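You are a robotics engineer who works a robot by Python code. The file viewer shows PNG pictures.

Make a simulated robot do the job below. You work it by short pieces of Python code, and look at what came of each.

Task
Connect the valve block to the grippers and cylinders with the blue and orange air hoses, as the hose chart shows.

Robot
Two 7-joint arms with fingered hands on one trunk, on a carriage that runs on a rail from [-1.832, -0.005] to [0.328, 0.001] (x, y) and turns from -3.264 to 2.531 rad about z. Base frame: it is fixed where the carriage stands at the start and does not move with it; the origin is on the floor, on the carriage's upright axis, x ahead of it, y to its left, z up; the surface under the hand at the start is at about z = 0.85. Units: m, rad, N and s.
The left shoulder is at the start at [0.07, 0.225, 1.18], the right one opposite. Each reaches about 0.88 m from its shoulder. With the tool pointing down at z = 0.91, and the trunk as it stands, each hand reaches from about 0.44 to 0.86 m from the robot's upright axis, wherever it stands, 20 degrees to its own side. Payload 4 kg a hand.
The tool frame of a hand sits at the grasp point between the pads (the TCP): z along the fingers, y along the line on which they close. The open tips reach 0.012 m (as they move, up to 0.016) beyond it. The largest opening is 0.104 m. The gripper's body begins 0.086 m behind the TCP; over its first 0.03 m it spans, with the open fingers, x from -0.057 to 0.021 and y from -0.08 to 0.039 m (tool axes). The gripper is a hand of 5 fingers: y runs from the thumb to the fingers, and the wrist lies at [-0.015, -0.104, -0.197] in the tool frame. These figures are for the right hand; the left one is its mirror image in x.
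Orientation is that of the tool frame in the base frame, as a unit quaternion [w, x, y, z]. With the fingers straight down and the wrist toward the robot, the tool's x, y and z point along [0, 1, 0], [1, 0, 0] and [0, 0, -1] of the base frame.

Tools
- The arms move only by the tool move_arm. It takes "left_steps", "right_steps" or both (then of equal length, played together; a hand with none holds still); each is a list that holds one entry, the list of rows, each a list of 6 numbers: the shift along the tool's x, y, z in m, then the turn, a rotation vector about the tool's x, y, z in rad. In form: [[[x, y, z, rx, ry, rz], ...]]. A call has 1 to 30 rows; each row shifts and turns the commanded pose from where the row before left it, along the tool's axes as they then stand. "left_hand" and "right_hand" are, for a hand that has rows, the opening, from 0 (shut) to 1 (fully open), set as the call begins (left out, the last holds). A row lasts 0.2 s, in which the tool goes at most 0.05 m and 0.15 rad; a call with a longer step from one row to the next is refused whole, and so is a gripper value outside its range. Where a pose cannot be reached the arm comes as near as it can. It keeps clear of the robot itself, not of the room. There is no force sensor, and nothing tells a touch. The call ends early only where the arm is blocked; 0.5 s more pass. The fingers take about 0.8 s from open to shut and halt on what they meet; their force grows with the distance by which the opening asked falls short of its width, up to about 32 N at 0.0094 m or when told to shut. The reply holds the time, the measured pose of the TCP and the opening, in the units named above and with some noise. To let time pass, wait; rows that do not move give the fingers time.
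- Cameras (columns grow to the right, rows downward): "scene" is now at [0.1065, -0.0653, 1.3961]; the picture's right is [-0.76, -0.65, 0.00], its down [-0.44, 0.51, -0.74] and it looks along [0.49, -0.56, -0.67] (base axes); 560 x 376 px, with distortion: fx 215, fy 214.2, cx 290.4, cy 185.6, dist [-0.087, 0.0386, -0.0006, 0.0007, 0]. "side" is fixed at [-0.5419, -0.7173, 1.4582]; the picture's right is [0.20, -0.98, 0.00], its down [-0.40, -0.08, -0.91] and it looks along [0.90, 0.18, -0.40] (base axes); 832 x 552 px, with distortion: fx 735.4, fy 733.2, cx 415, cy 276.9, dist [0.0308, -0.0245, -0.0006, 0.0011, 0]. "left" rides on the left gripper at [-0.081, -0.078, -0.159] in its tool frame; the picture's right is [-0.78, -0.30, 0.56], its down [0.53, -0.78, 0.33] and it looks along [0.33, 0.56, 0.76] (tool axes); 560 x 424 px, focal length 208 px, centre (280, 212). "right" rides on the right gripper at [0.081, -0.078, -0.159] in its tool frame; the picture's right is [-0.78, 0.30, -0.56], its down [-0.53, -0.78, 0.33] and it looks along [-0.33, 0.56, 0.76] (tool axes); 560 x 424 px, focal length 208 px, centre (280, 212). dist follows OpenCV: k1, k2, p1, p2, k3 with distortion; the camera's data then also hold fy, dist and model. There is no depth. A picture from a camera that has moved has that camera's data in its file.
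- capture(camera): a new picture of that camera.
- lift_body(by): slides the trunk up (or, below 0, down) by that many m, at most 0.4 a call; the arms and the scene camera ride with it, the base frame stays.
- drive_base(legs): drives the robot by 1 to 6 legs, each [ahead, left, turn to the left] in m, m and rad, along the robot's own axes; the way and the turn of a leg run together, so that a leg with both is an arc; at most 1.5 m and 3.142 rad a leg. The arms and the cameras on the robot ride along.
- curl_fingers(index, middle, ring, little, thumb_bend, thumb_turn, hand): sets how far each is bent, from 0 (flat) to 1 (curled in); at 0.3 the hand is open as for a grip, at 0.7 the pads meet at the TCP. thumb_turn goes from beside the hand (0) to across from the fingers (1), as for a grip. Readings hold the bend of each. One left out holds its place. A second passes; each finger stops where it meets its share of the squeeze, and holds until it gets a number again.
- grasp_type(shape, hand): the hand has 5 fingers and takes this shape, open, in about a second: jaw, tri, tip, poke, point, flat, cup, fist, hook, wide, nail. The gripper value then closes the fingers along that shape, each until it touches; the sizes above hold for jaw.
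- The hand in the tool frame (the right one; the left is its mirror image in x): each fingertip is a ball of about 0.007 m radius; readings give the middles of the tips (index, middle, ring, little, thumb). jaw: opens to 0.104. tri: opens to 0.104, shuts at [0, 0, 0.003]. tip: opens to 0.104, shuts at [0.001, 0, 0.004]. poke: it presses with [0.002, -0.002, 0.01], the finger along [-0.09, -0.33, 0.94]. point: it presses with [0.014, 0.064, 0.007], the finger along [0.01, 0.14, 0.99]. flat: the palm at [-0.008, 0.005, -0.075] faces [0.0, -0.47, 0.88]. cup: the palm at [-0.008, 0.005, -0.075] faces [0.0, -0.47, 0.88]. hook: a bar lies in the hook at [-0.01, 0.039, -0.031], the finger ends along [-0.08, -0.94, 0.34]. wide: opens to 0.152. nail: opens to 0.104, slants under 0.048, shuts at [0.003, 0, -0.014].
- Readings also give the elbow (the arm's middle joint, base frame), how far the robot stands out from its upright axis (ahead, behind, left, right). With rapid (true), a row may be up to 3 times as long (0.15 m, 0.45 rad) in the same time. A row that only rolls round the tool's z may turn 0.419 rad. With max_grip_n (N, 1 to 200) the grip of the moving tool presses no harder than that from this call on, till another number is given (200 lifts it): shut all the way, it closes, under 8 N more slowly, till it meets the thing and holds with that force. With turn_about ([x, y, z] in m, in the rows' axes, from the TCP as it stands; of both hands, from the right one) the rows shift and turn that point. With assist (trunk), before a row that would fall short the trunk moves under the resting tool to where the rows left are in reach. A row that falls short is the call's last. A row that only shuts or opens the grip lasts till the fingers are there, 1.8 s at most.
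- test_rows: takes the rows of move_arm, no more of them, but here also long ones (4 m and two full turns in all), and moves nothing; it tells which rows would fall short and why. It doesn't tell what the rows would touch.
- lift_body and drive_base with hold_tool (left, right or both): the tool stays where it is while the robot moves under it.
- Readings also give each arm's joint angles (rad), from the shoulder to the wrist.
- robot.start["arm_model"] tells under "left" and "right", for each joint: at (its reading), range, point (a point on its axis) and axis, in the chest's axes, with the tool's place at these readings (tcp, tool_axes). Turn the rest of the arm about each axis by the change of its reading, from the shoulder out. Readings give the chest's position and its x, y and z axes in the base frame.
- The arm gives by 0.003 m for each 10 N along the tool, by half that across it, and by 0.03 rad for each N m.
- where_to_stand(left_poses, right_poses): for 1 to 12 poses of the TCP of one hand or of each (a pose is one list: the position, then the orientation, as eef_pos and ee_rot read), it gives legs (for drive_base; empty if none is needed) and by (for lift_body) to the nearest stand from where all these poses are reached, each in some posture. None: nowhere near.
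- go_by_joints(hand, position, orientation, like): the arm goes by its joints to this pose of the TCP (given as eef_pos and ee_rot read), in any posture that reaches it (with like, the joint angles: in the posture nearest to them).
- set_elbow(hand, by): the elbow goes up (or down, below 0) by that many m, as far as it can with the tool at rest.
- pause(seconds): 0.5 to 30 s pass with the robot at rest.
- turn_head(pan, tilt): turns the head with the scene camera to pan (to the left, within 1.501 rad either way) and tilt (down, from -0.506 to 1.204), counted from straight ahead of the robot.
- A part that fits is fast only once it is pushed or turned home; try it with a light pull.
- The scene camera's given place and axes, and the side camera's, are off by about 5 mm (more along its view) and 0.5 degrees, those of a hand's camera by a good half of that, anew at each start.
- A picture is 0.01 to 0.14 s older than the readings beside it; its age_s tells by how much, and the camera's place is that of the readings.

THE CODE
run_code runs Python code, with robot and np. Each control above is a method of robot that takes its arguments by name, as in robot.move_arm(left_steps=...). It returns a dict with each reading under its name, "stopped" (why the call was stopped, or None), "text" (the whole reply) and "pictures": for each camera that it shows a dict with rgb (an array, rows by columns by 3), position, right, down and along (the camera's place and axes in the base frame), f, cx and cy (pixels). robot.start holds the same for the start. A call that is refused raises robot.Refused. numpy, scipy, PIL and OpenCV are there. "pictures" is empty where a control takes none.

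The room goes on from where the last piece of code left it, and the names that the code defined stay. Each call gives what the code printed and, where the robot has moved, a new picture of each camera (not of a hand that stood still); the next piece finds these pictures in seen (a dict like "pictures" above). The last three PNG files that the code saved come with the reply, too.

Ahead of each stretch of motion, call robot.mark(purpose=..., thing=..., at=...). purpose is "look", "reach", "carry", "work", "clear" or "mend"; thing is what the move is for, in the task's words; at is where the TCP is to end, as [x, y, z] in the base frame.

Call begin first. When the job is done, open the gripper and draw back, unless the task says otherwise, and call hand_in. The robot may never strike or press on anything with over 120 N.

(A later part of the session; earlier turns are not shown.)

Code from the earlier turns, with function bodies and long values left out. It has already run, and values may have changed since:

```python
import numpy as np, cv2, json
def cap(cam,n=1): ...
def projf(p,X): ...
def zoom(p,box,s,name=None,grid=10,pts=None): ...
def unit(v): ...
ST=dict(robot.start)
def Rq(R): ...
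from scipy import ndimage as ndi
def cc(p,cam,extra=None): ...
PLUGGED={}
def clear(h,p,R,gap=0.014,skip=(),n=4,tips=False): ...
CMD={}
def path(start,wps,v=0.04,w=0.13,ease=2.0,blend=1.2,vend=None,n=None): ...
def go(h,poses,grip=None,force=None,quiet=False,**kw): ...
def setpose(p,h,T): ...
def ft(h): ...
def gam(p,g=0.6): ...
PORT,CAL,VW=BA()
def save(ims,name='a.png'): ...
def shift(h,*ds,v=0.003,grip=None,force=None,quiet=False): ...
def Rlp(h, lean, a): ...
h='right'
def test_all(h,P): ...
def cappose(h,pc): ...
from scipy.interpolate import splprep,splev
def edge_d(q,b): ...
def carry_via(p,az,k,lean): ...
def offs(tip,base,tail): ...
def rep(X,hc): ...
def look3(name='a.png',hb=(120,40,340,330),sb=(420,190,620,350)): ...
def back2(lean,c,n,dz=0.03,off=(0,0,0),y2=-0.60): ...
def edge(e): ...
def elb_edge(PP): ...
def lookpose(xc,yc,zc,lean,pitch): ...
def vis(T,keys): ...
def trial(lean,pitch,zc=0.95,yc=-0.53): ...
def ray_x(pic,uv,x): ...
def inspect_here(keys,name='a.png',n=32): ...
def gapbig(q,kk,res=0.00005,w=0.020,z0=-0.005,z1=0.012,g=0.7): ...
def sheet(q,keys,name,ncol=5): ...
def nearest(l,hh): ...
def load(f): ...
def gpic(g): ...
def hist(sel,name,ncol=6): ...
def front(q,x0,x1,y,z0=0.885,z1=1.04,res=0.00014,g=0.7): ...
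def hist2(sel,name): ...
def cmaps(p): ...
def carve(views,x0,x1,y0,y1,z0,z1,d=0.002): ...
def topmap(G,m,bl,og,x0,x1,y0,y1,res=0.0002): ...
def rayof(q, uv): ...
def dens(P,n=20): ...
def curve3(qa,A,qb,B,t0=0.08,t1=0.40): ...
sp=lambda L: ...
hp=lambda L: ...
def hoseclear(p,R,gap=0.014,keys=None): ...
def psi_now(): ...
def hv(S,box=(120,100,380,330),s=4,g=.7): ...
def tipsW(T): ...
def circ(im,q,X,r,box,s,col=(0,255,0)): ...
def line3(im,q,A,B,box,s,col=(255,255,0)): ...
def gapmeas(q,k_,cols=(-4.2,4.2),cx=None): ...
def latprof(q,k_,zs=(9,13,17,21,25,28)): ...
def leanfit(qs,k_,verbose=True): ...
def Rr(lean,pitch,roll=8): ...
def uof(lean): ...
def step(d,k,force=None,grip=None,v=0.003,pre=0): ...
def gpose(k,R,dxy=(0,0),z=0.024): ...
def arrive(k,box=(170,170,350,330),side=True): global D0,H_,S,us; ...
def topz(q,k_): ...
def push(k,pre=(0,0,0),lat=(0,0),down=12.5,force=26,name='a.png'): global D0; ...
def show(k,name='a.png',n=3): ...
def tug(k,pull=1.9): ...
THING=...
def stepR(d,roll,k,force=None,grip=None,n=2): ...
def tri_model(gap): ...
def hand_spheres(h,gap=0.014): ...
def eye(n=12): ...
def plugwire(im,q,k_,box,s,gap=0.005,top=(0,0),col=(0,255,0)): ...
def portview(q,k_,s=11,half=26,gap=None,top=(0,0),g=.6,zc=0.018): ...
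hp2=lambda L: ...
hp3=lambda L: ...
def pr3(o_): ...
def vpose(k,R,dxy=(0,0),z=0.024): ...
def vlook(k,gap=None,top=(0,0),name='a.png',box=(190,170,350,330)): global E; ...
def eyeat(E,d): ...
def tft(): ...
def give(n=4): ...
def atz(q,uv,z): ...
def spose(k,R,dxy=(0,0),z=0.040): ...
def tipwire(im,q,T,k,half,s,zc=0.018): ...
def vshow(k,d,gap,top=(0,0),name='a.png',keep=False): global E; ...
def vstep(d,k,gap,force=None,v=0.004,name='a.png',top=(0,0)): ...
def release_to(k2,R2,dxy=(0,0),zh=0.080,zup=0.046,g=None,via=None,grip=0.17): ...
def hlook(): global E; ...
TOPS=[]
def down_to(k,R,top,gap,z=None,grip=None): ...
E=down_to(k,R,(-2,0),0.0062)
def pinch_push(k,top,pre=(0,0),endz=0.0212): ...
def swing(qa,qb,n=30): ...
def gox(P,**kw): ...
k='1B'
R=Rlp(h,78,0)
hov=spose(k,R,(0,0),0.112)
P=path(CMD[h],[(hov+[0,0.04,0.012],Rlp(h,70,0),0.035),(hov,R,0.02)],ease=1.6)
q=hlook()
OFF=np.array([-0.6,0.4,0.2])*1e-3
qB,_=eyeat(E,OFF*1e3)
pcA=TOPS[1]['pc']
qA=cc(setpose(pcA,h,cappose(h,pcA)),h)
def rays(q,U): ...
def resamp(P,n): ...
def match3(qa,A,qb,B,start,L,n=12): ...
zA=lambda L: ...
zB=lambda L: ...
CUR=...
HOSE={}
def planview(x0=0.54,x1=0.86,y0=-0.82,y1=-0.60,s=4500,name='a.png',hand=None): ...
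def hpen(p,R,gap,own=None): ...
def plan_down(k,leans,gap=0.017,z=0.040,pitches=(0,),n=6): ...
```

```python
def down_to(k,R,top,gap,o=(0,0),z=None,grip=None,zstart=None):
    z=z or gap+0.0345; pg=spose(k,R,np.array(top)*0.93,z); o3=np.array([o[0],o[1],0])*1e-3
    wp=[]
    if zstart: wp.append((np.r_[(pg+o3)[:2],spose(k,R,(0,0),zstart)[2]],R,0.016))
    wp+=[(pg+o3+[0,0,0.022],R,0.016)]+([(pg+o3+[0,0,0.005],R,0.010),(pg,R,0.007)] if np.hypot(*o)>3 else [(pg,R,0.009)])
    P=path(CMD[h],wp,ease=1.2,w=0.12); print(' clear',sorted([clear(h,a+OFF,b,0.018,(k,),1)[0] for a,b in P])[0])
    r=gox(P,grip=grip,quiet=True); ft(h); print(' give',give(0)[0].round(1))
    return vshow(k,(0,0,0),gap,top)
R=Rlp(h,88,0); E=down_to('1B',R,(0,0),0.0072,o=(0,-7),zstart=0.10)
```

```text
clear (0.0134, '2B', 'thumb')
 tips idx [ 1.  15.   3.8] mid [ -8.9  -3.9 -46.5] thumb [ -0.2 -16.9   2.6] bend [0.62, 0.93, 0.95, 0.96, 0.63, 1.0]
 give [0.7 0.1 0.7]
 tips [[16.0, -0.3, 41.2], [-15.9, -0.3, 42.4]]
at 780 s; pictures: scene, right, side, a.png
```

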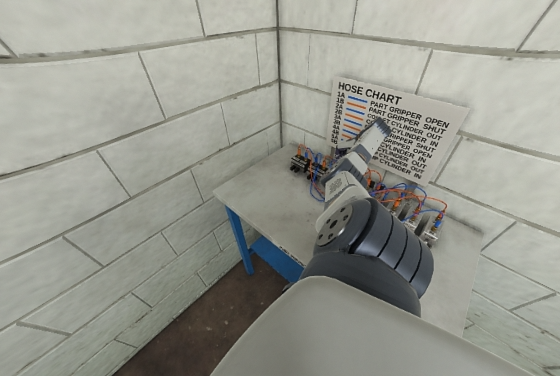

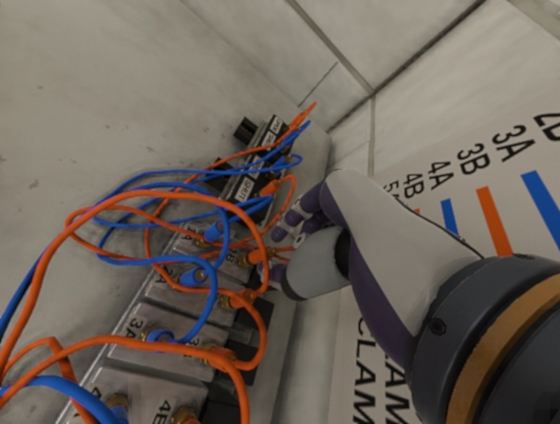

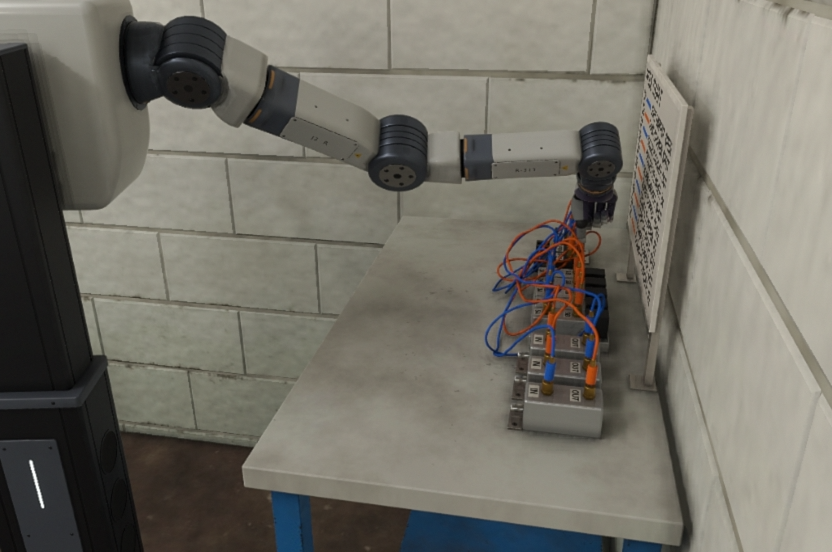

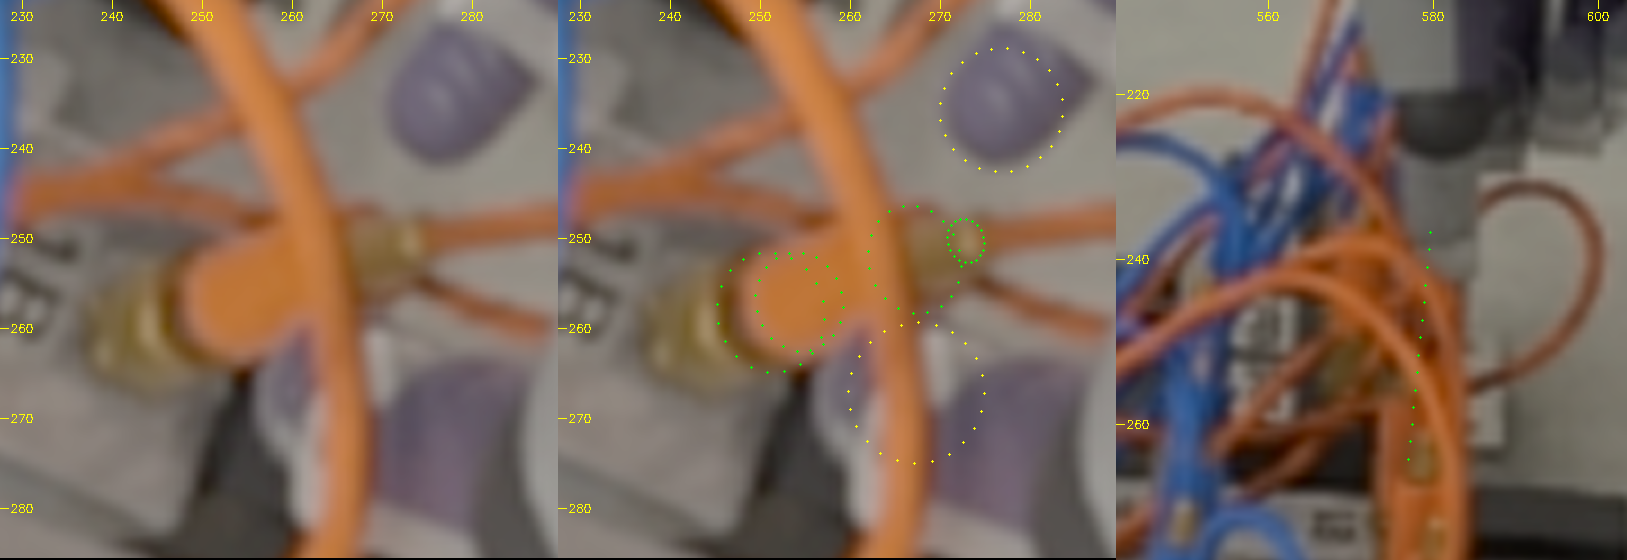

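```python
g=pinch_push('1B',(0,-0.4),pre=(0,-0.4))
```

```text
tips idx [1.8 5.3 4.8] mid [ -8.1  -2.7 -54.5] thumb [-1.5 -8.5  3.1] bend [0.67, 0.98, 0.99, 1.0, 0.7, 1.0]
ODD PINCH 14.290556322271012
 tips [[6.3, 0.5, 40.2], [-7.6, -2.3, 41.9]]
at 783 s; pictures: scene, right, side, a.png
```

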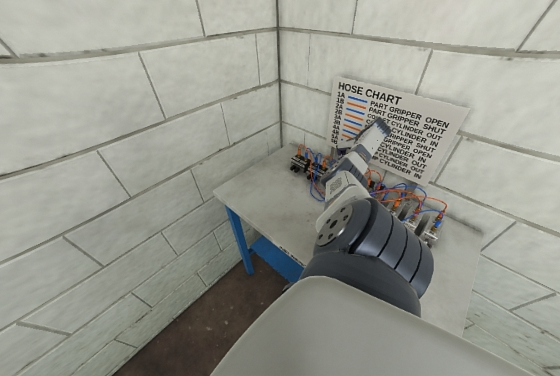

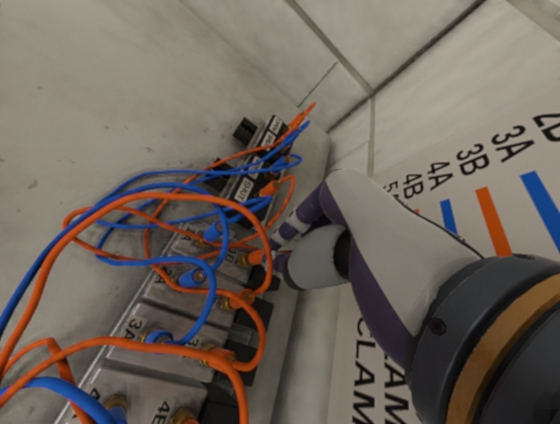

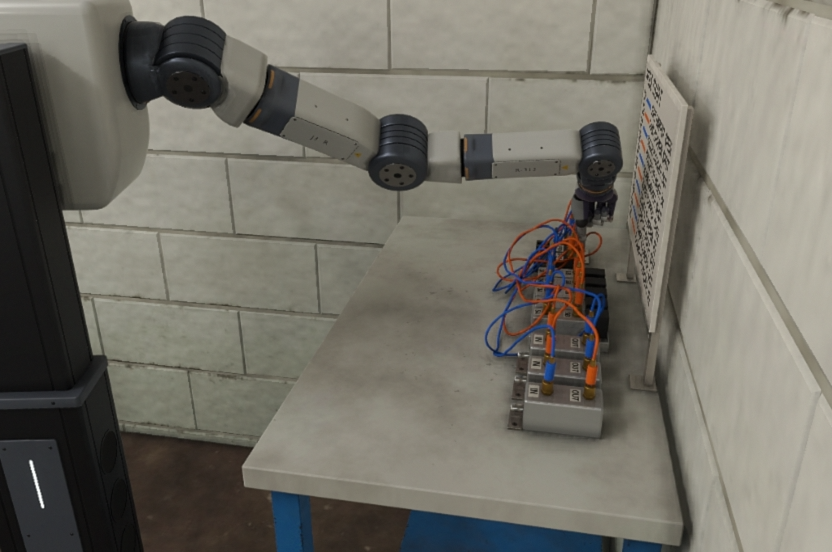

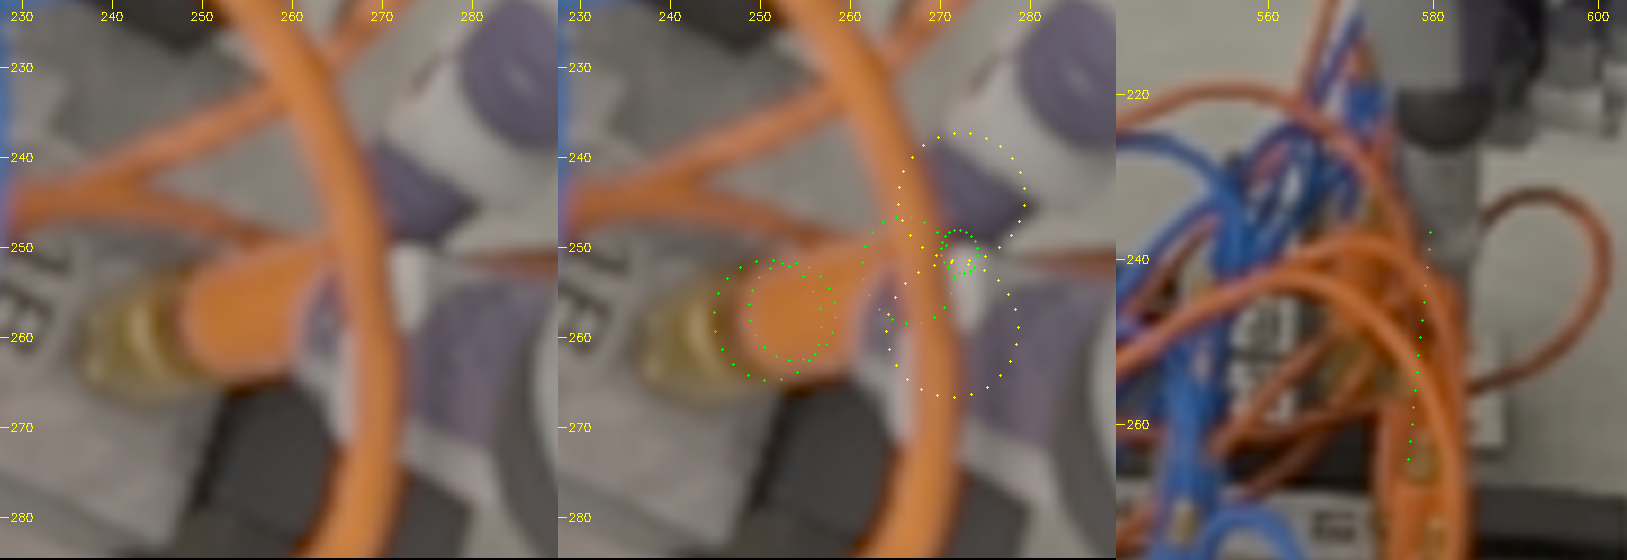

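```python
robot.mark(purpose='mend',thing=THING[k]+': set the pinch lower on the tail',at=[float(x) for x in CMD[h][0]+[0,-0.001,-0.0022]])
p=CMD[h][0]; r=go(h,[(p,R),(p+np.array([0,-1.0,-2.2])*1e-3,R)],grip=0.14,force=200,quiet=True); ft(h); E=vshow(k,(0,0,0),0.0063,(0,-1.5))
```

```text
tips idx [ 0.6 14.3  4.1] mid [ -7.9  -2.5 -47.1] thumb [  0.1 -15.2   2.5] bend [0.63, 0.93, 0.95, 0.96, 0.65, 1.0]
 tips [[15.3, -2.0, 38.7], [-14.2, -1.5, 40.3]]
at 784 s; pictures: scene, right, side, a.png
```

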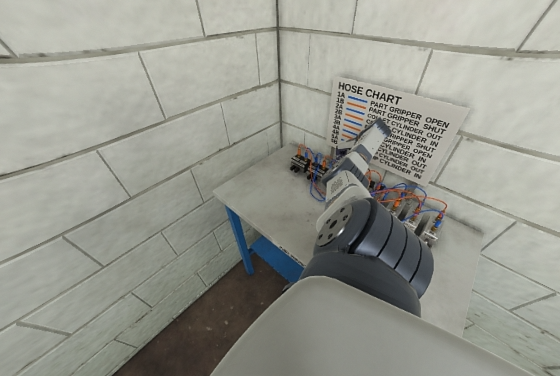

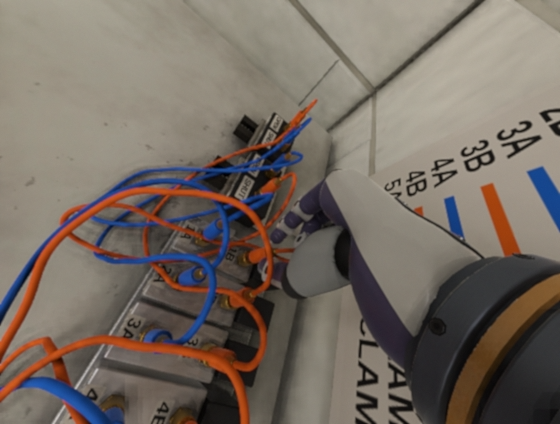

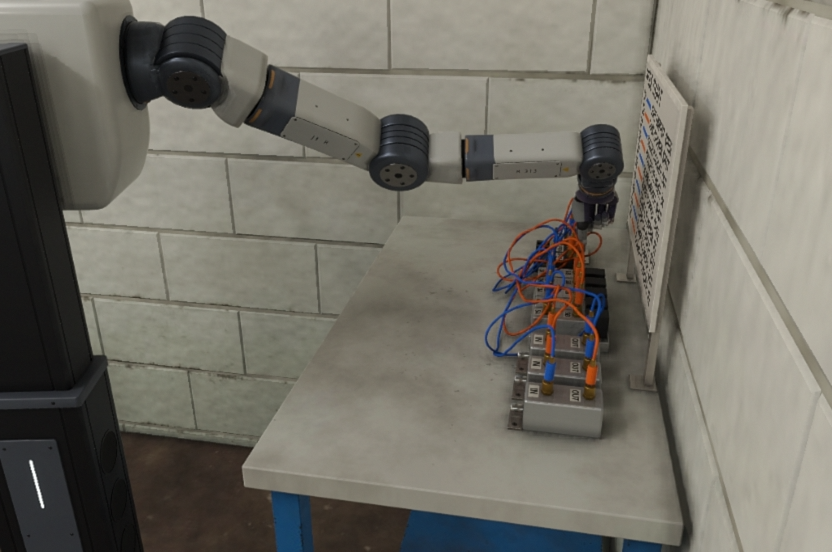

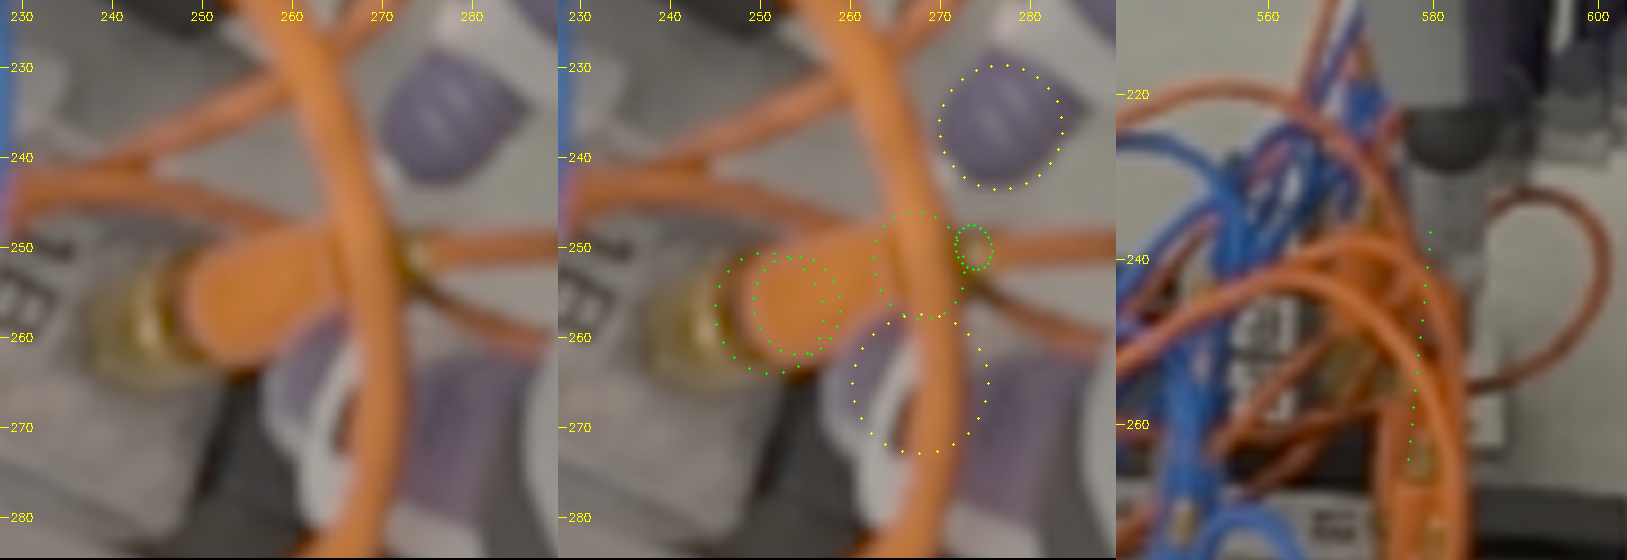

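```python
g=pinch_push('1B',(-0.4,-2.0),pre=(-0.3,-0.4))
```

```text
tips idx [0.1 6.3 5.1] mid [ -8.1  -3.  -52.8] thumb [-0.7 -9.8  3.7] bend [0.66, 0.97, 0.99, 1.0, 0.7, 1.0]
 tips idx [ 4.6 -1.7  2.3] mid [ -7.7  -3.2 -56.8] thumb [-2.7 -2.2  2. ] bend [0.72, 1.0, 1.0, 1.0, 0.7, 1.0]
 t 787.6 give [ 1.   0.1 -0.6] ~-2 N
 tips [[0.5, 4.1, 21.6], [-0.3, -3.2, 21.9]]
at 788 s; pictures: scene, right, side, a.png
```

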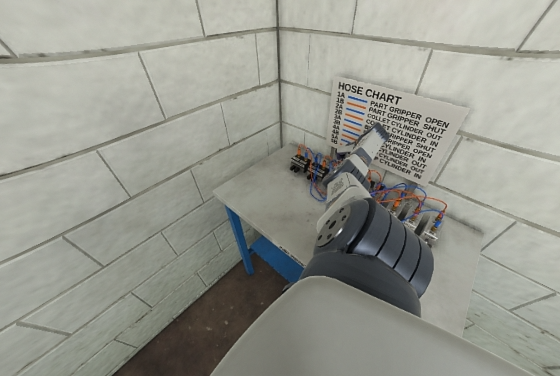

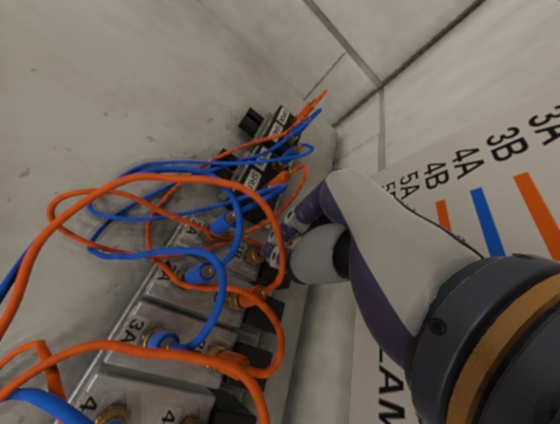

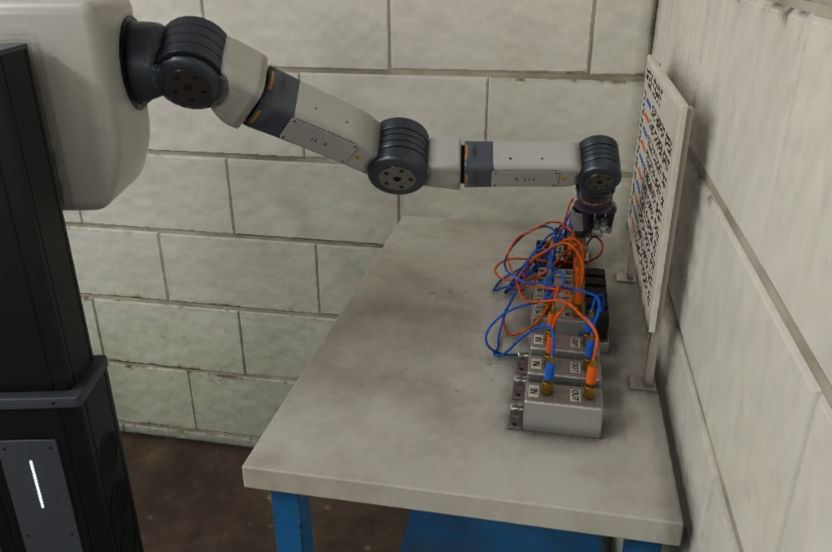

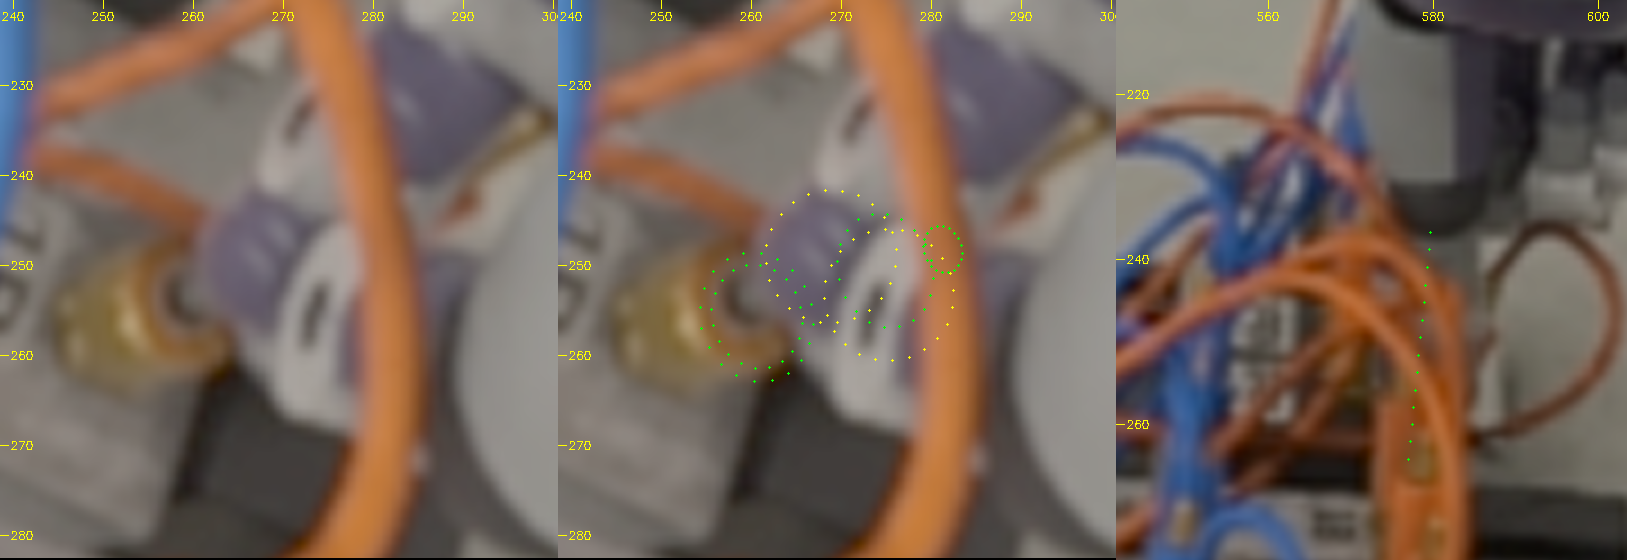

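```python
E=eye(24); q,T=eyeat(E,OFF*1e3); E['q']=q; E['T']=T; sd=cc(cap('side',24),'side',VW['side']); Sc=cc(cap('scene',16),'scene'); uv=projf(Sc,PORT['1B'])[0]
save([zoom(gam(q,.45),(240,205,330,290),9),zoom(gam(sd,.55),(562,220,612,290),11)],'a.png'); save([zoom(gam(Sc,.7),(uv[0]-30,uv[1]-35,uv[0]+35,uv[1]+25),12,pts=[uv])],'b.png')
```

```text
at 788 s; pictures: a.png, b.png
```

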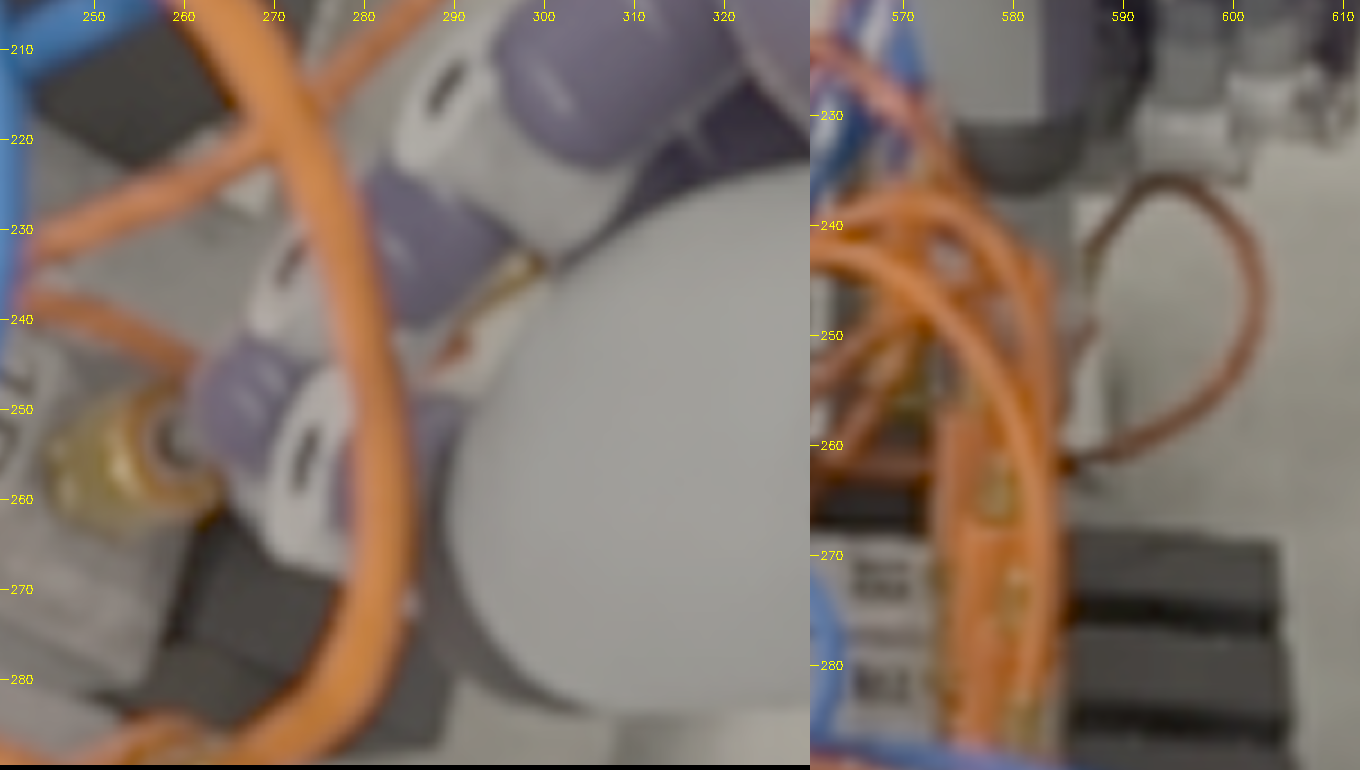

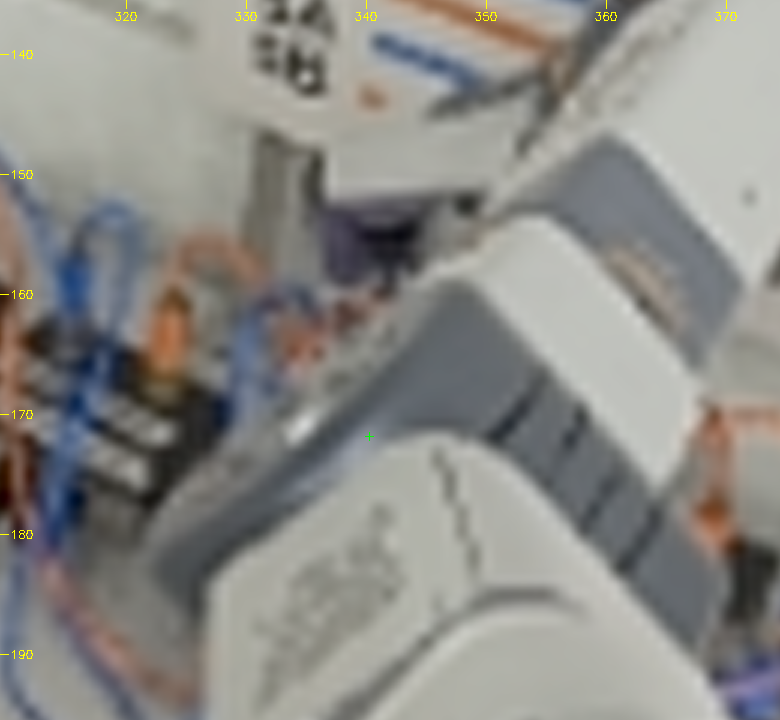

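```python
E=eye(16); q,T=eyeat(E,OFF*1e3); E['q']=q; E['T']=T
sc=cap('scene',10)
i1=portview(q,'1B',s=8,half=50,g=.55)
us=projf(E['side'],PORT['1B'])[0]; bx=(us[0]-55,us[1]-70,us[0]+45,us[1]+30); i2=zoom(gam(E['side'],.7),bx,8,grid=20)
save([i1,i2],'a.png')
from PIL import Image
Image.fromarray(np.clip(gam(q,.7)['rgb'] if isinstance(gam(q,.7),dict) else gam(q,.7),0,255).astype(np.uint8)).resize((1120,848)).save('b.png')
ft(h); print(CMD[h], ST[h+'_fingertips'])
```

```text
tips idx [ 4.6 -1.7  2.3] mid [ -7.7  -3.2 -56.8] thumb [-2.7 -2.2  2. ] bend [0.72, 1.0, 1.0, 1.0, 0.7, 1.0]
(array([ 0.7594, -0.7654,  0.9435]), array([[ 0.0349,  0.9994,  0.    ],
       [ 0.9994, -0.0349,  0.    ],
       [ 0.    ,  0.    , -1.    ]])) [[0.0046, -0.0017, 0.0023], [-0.0077, -0.0032, -0.0568], [-0.0248, -0.0054, -0.0643], [-0.0375, -0.0056, -0.0691], [-0.0027, -0.0022, 0.002]]
at 788 s; pictures: a.png, b.png
```

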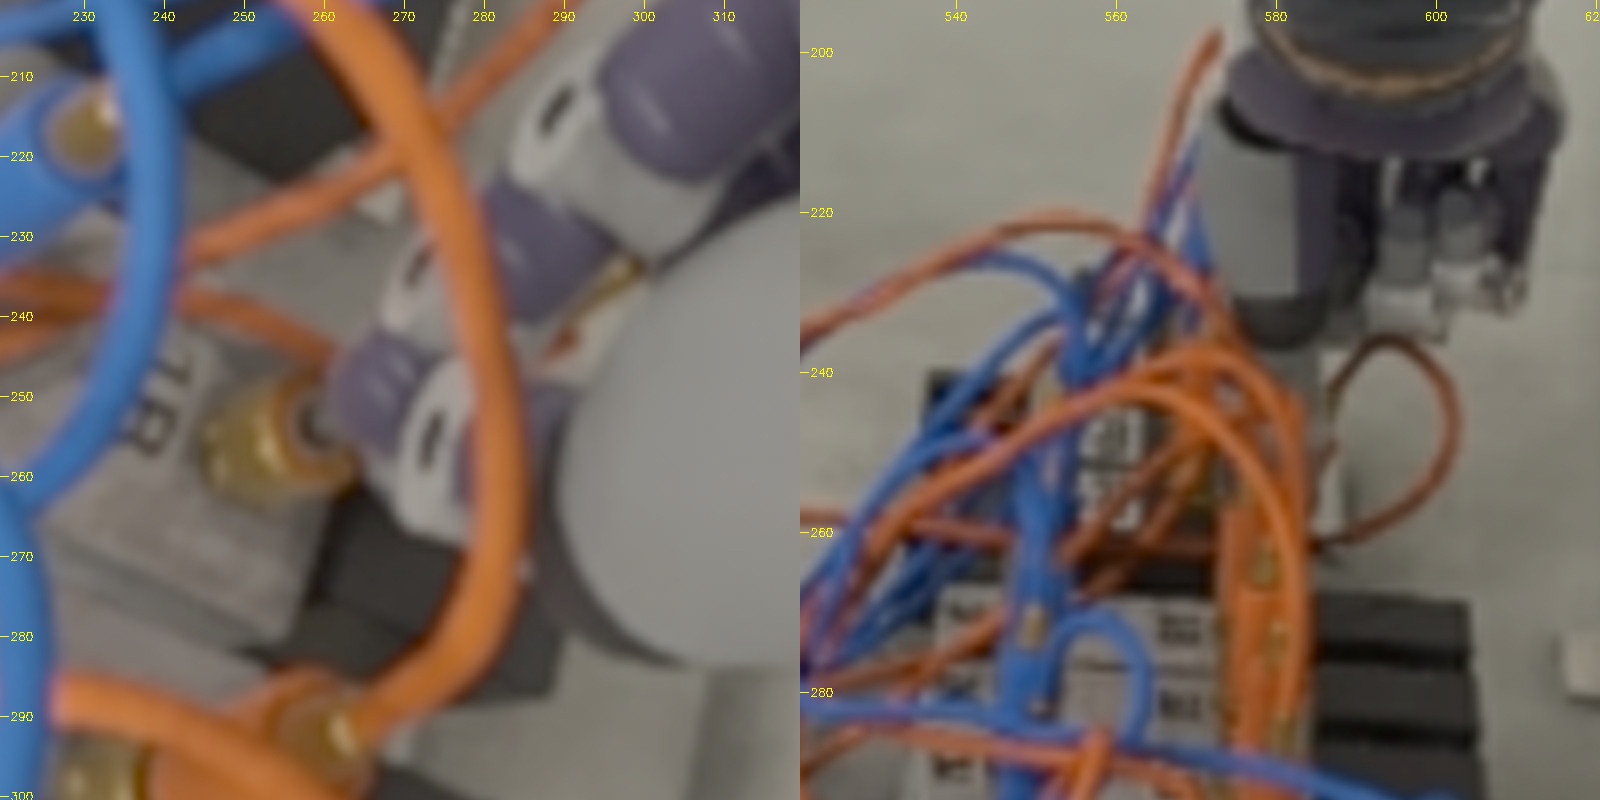

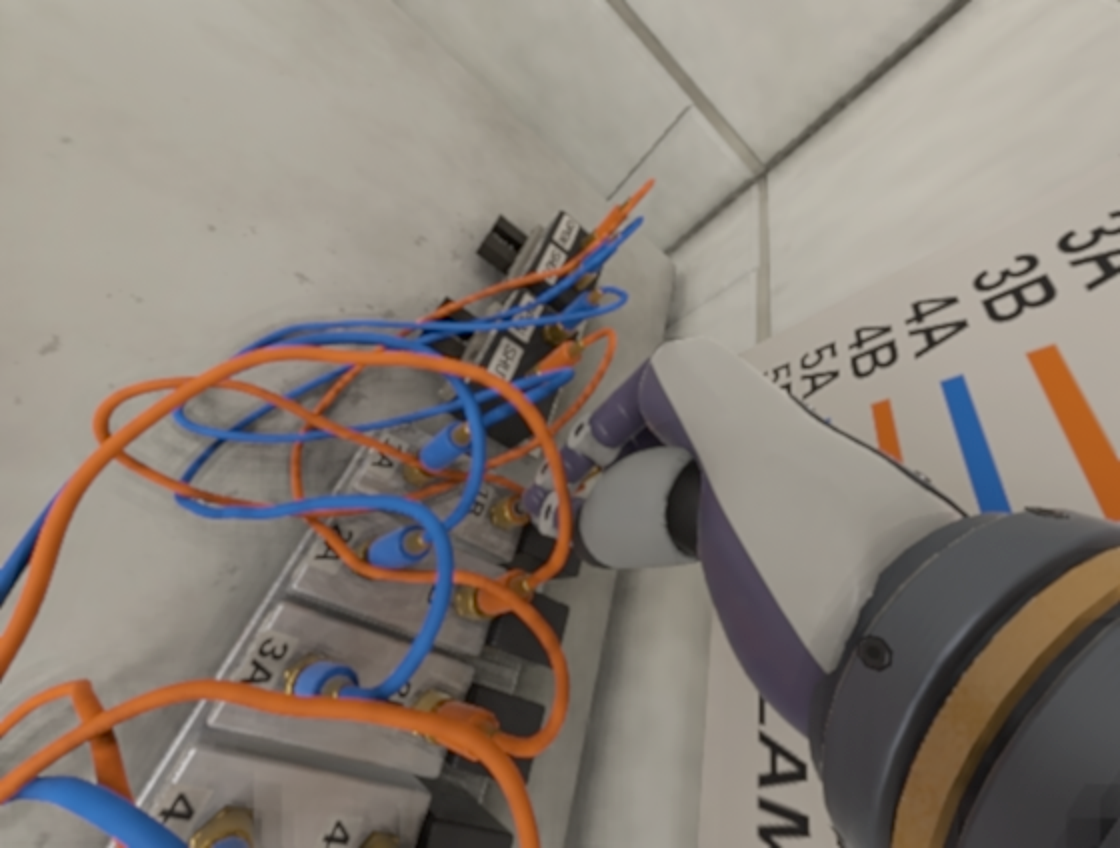

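```python
E=eye(30); q,T=eyeat(E,OFF*1e3); E['q']=q; E['T']=T
sd=cc(cap('side',30),'side',VW['side'])
bx=(240,215,310,275); i1=zoom(gam(q,.5),bx,13,grid=10)
line3(i1,q,PORT['1B'],PORT['1B']+[0,0,0.04],bx,13,(0,255,0))
b2=(562,225,610,270); i2=zoom(gam(sd,.6),b2,17,grid=10); line3(i2,sd,PORT['1B'],PORT['1B']+[0,0,0.04],b2,17,(0,255,0))
save([i1,i2],'a.png')
print(projf(q,PORT['1B']),projf(sd,PORT['1B']),q['position']-PORT['1B'])
```

```text
[[260.6141 254.7701]] [[576.951  264.1105]] [-0.073   0.0783  0.1804]
at 788 s; pictures: a.png
```

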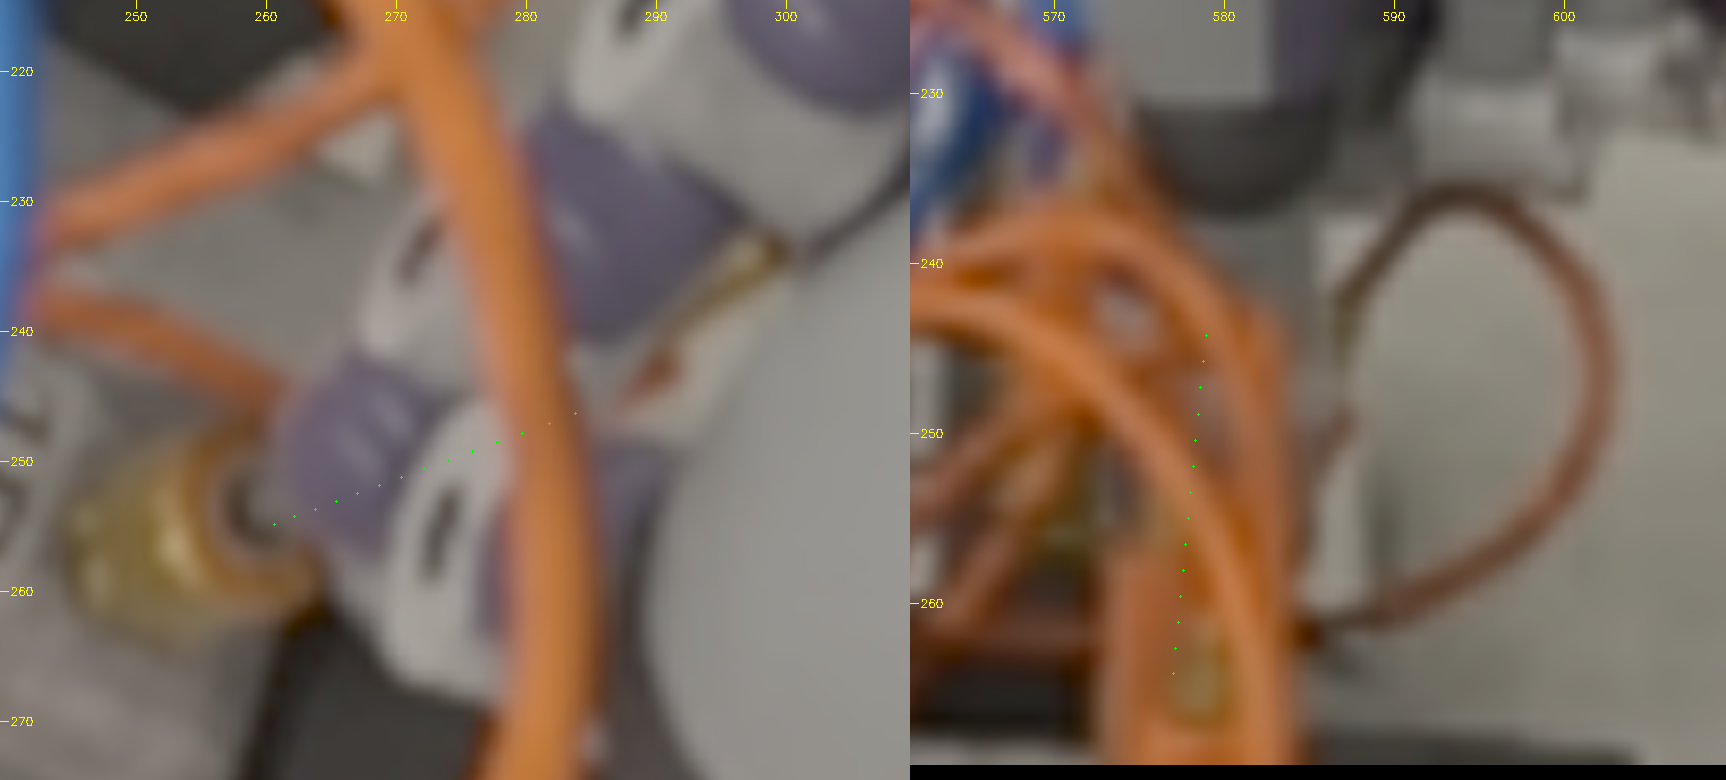

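```python
def tri2(qa,ua,qb,ub):
    da=rayof(qa,ua); db=rayof(qb,ub); w=qb['position']-qa['position']; c=da@db
    ta=(da@w-c*(db@w))/(1-c*c); tb=(c*(da@w)-db@w)/(1-c*c); A=qa['position']+ta*da; B=qb['position']+tb*db
    return A,B
for ua,ub in (((299,233.5),(587,242)),((298,234.5),(586.8,243)),((291.5,243),(587.5,249))):
    A,B=tri2(q,ua,sd,ub); print(((A-PORT['1B'])*1e3).round(1),((B-PORT['1B'])*1e3).round(1),np.linalg.norm(A-PORT['1B'])*1e3)
def wire2(im,q,tip,n,box,s,col=(0,255,0)):
    n=unit(np.array(n,float)); th=np.linspace(0,2*np.pi,24,endpoint=False); e1=unit(np.cross(n,[0,1,0])); e2=np.cross(n,e1); pts=[]
    for hgt,r_ in ((0,0.003),(0.010,0.0056),(0.036,0.0056),(0.046,0.0022)): pts+=[tip+n*hgt+r_*(np.cos(a)*e1+np.sin(a)*e2) for a in th]
    for a,b_ in projf(q,np.array(pts)): cv2.circle(im,(int(round((a-int(box[0])+.5)*s)),int(round((b_-int(box[1])+.5)*s))),2,col,-1)
A,B=tri2(q,(299,233.5),sd,(587,242))
tip=PORT['1B']+[0,0,-0.002]
i1=zoom(gam(q,.5),bx,13,grid=10); i2=zoom(gam(sd,.6),b2,17,grid=10)
wire2(i1,q,tip,A-tip,bx,13); wire2(i2,sd,tip,A-tip,b2,17); save([i1,i2],'a.png')
```

```text
[ 21.4 -13.9  36.1] [ 21.8 -15.1  37.1] 44.249054915334305
[ 20.9 -14.   34.7] [ 21.1 -14.9  35.3] 42.820246296063104
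[ 15.2 -15.7  24.7] [ 15.5 -17.   25.6] 32.91689030569449
at 788 s; pictures: a.png
```

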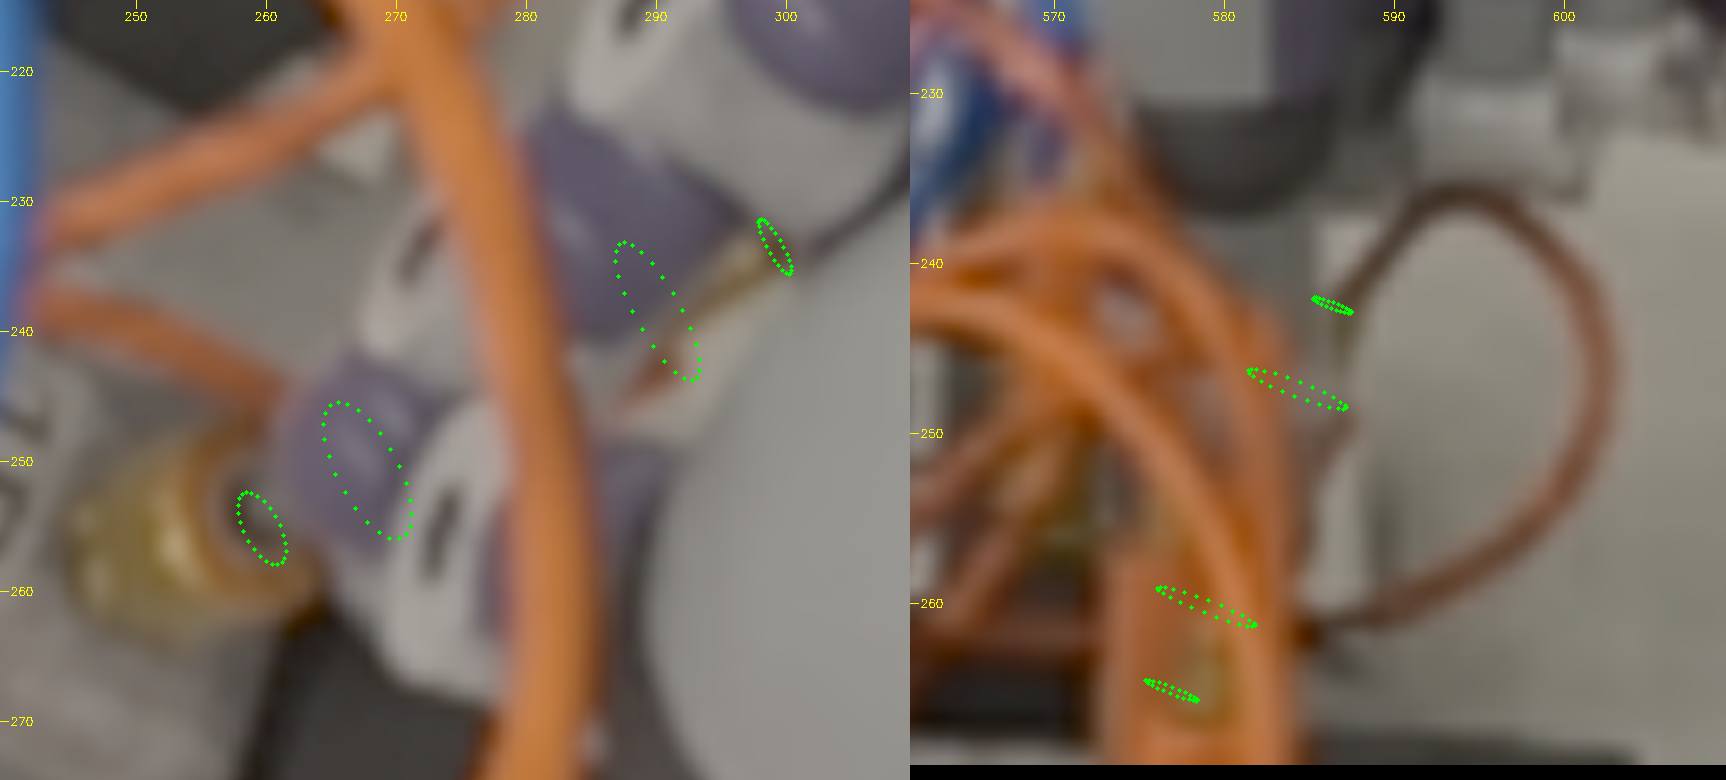

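```python
k='1B'
robot.mark(purpose='mend',thing='tipped 1B plug: grip its body',at=[float(x) for x in spose(k,CMD[h][1],(14,-9),0.023)])
shift(h,(1,4.5,1.5),v=0.004,quiet=True)
shift(h,(11,0,0),v=0.004,grip=0.27,quiet=True); ft(h)
def look1B(tipn=None):
    global E,q,T,sd
    E=eye(16); q,T=eyeat(E,OFF*1e3+give(0)[0]*np.array([0,0,1])); E['q']=q; E['T']=T; sd=cc(cap('side',16),'side',VW['side'])
    uv=projf(q,PORT[k]+[0.005,-0.003,0.018])[0]; bx=(int(uv[0]-38),int(uv[1]-34),int(uv[0]+38),int(uv[1]+34)); i1=zoom(gam(q,.5),bx,11,grid=10)
    line3(i1,q,PORT[k],PORT[k]+[0,0,0.04],bx,11,(0,255,0))
    b2=(562,222,610,270); i2=zoom(gam(sd,.6),b2,15,grid=10); line3(i2,sd,PORT[k],PORT[k]+[0,0,0.04],b2,15,(0,255,0))
    if tipn is not None: wire2(i1,q,tipn[0],tipn[1],bx,11); wire2(i2,sd,tipn[0],tipn[1],b2,15)
    save([i1,i2],'a.png'); print(' tips',((tipsW(T)-PORT[k])*1e3).round(1).tolist(),'give',give(0)[0].round(1))
look1B((tip,A-tip))
```

```text
tips idx [ 0.2 21.9  3.9] mid [ -8.4  -2.8 -47.2] thumb [ -0.1 -22.2   2.6] bend [0.58, 0.93, 0.95, 0.96, 0.58, 1.0]
 tips [[34.9, 3.3, 21.6], [-9.1, 4.5, 22.9]] give [ 0.9 -1.  -0.5]
at 790 s; pictures: scene, right, side, a.png
```

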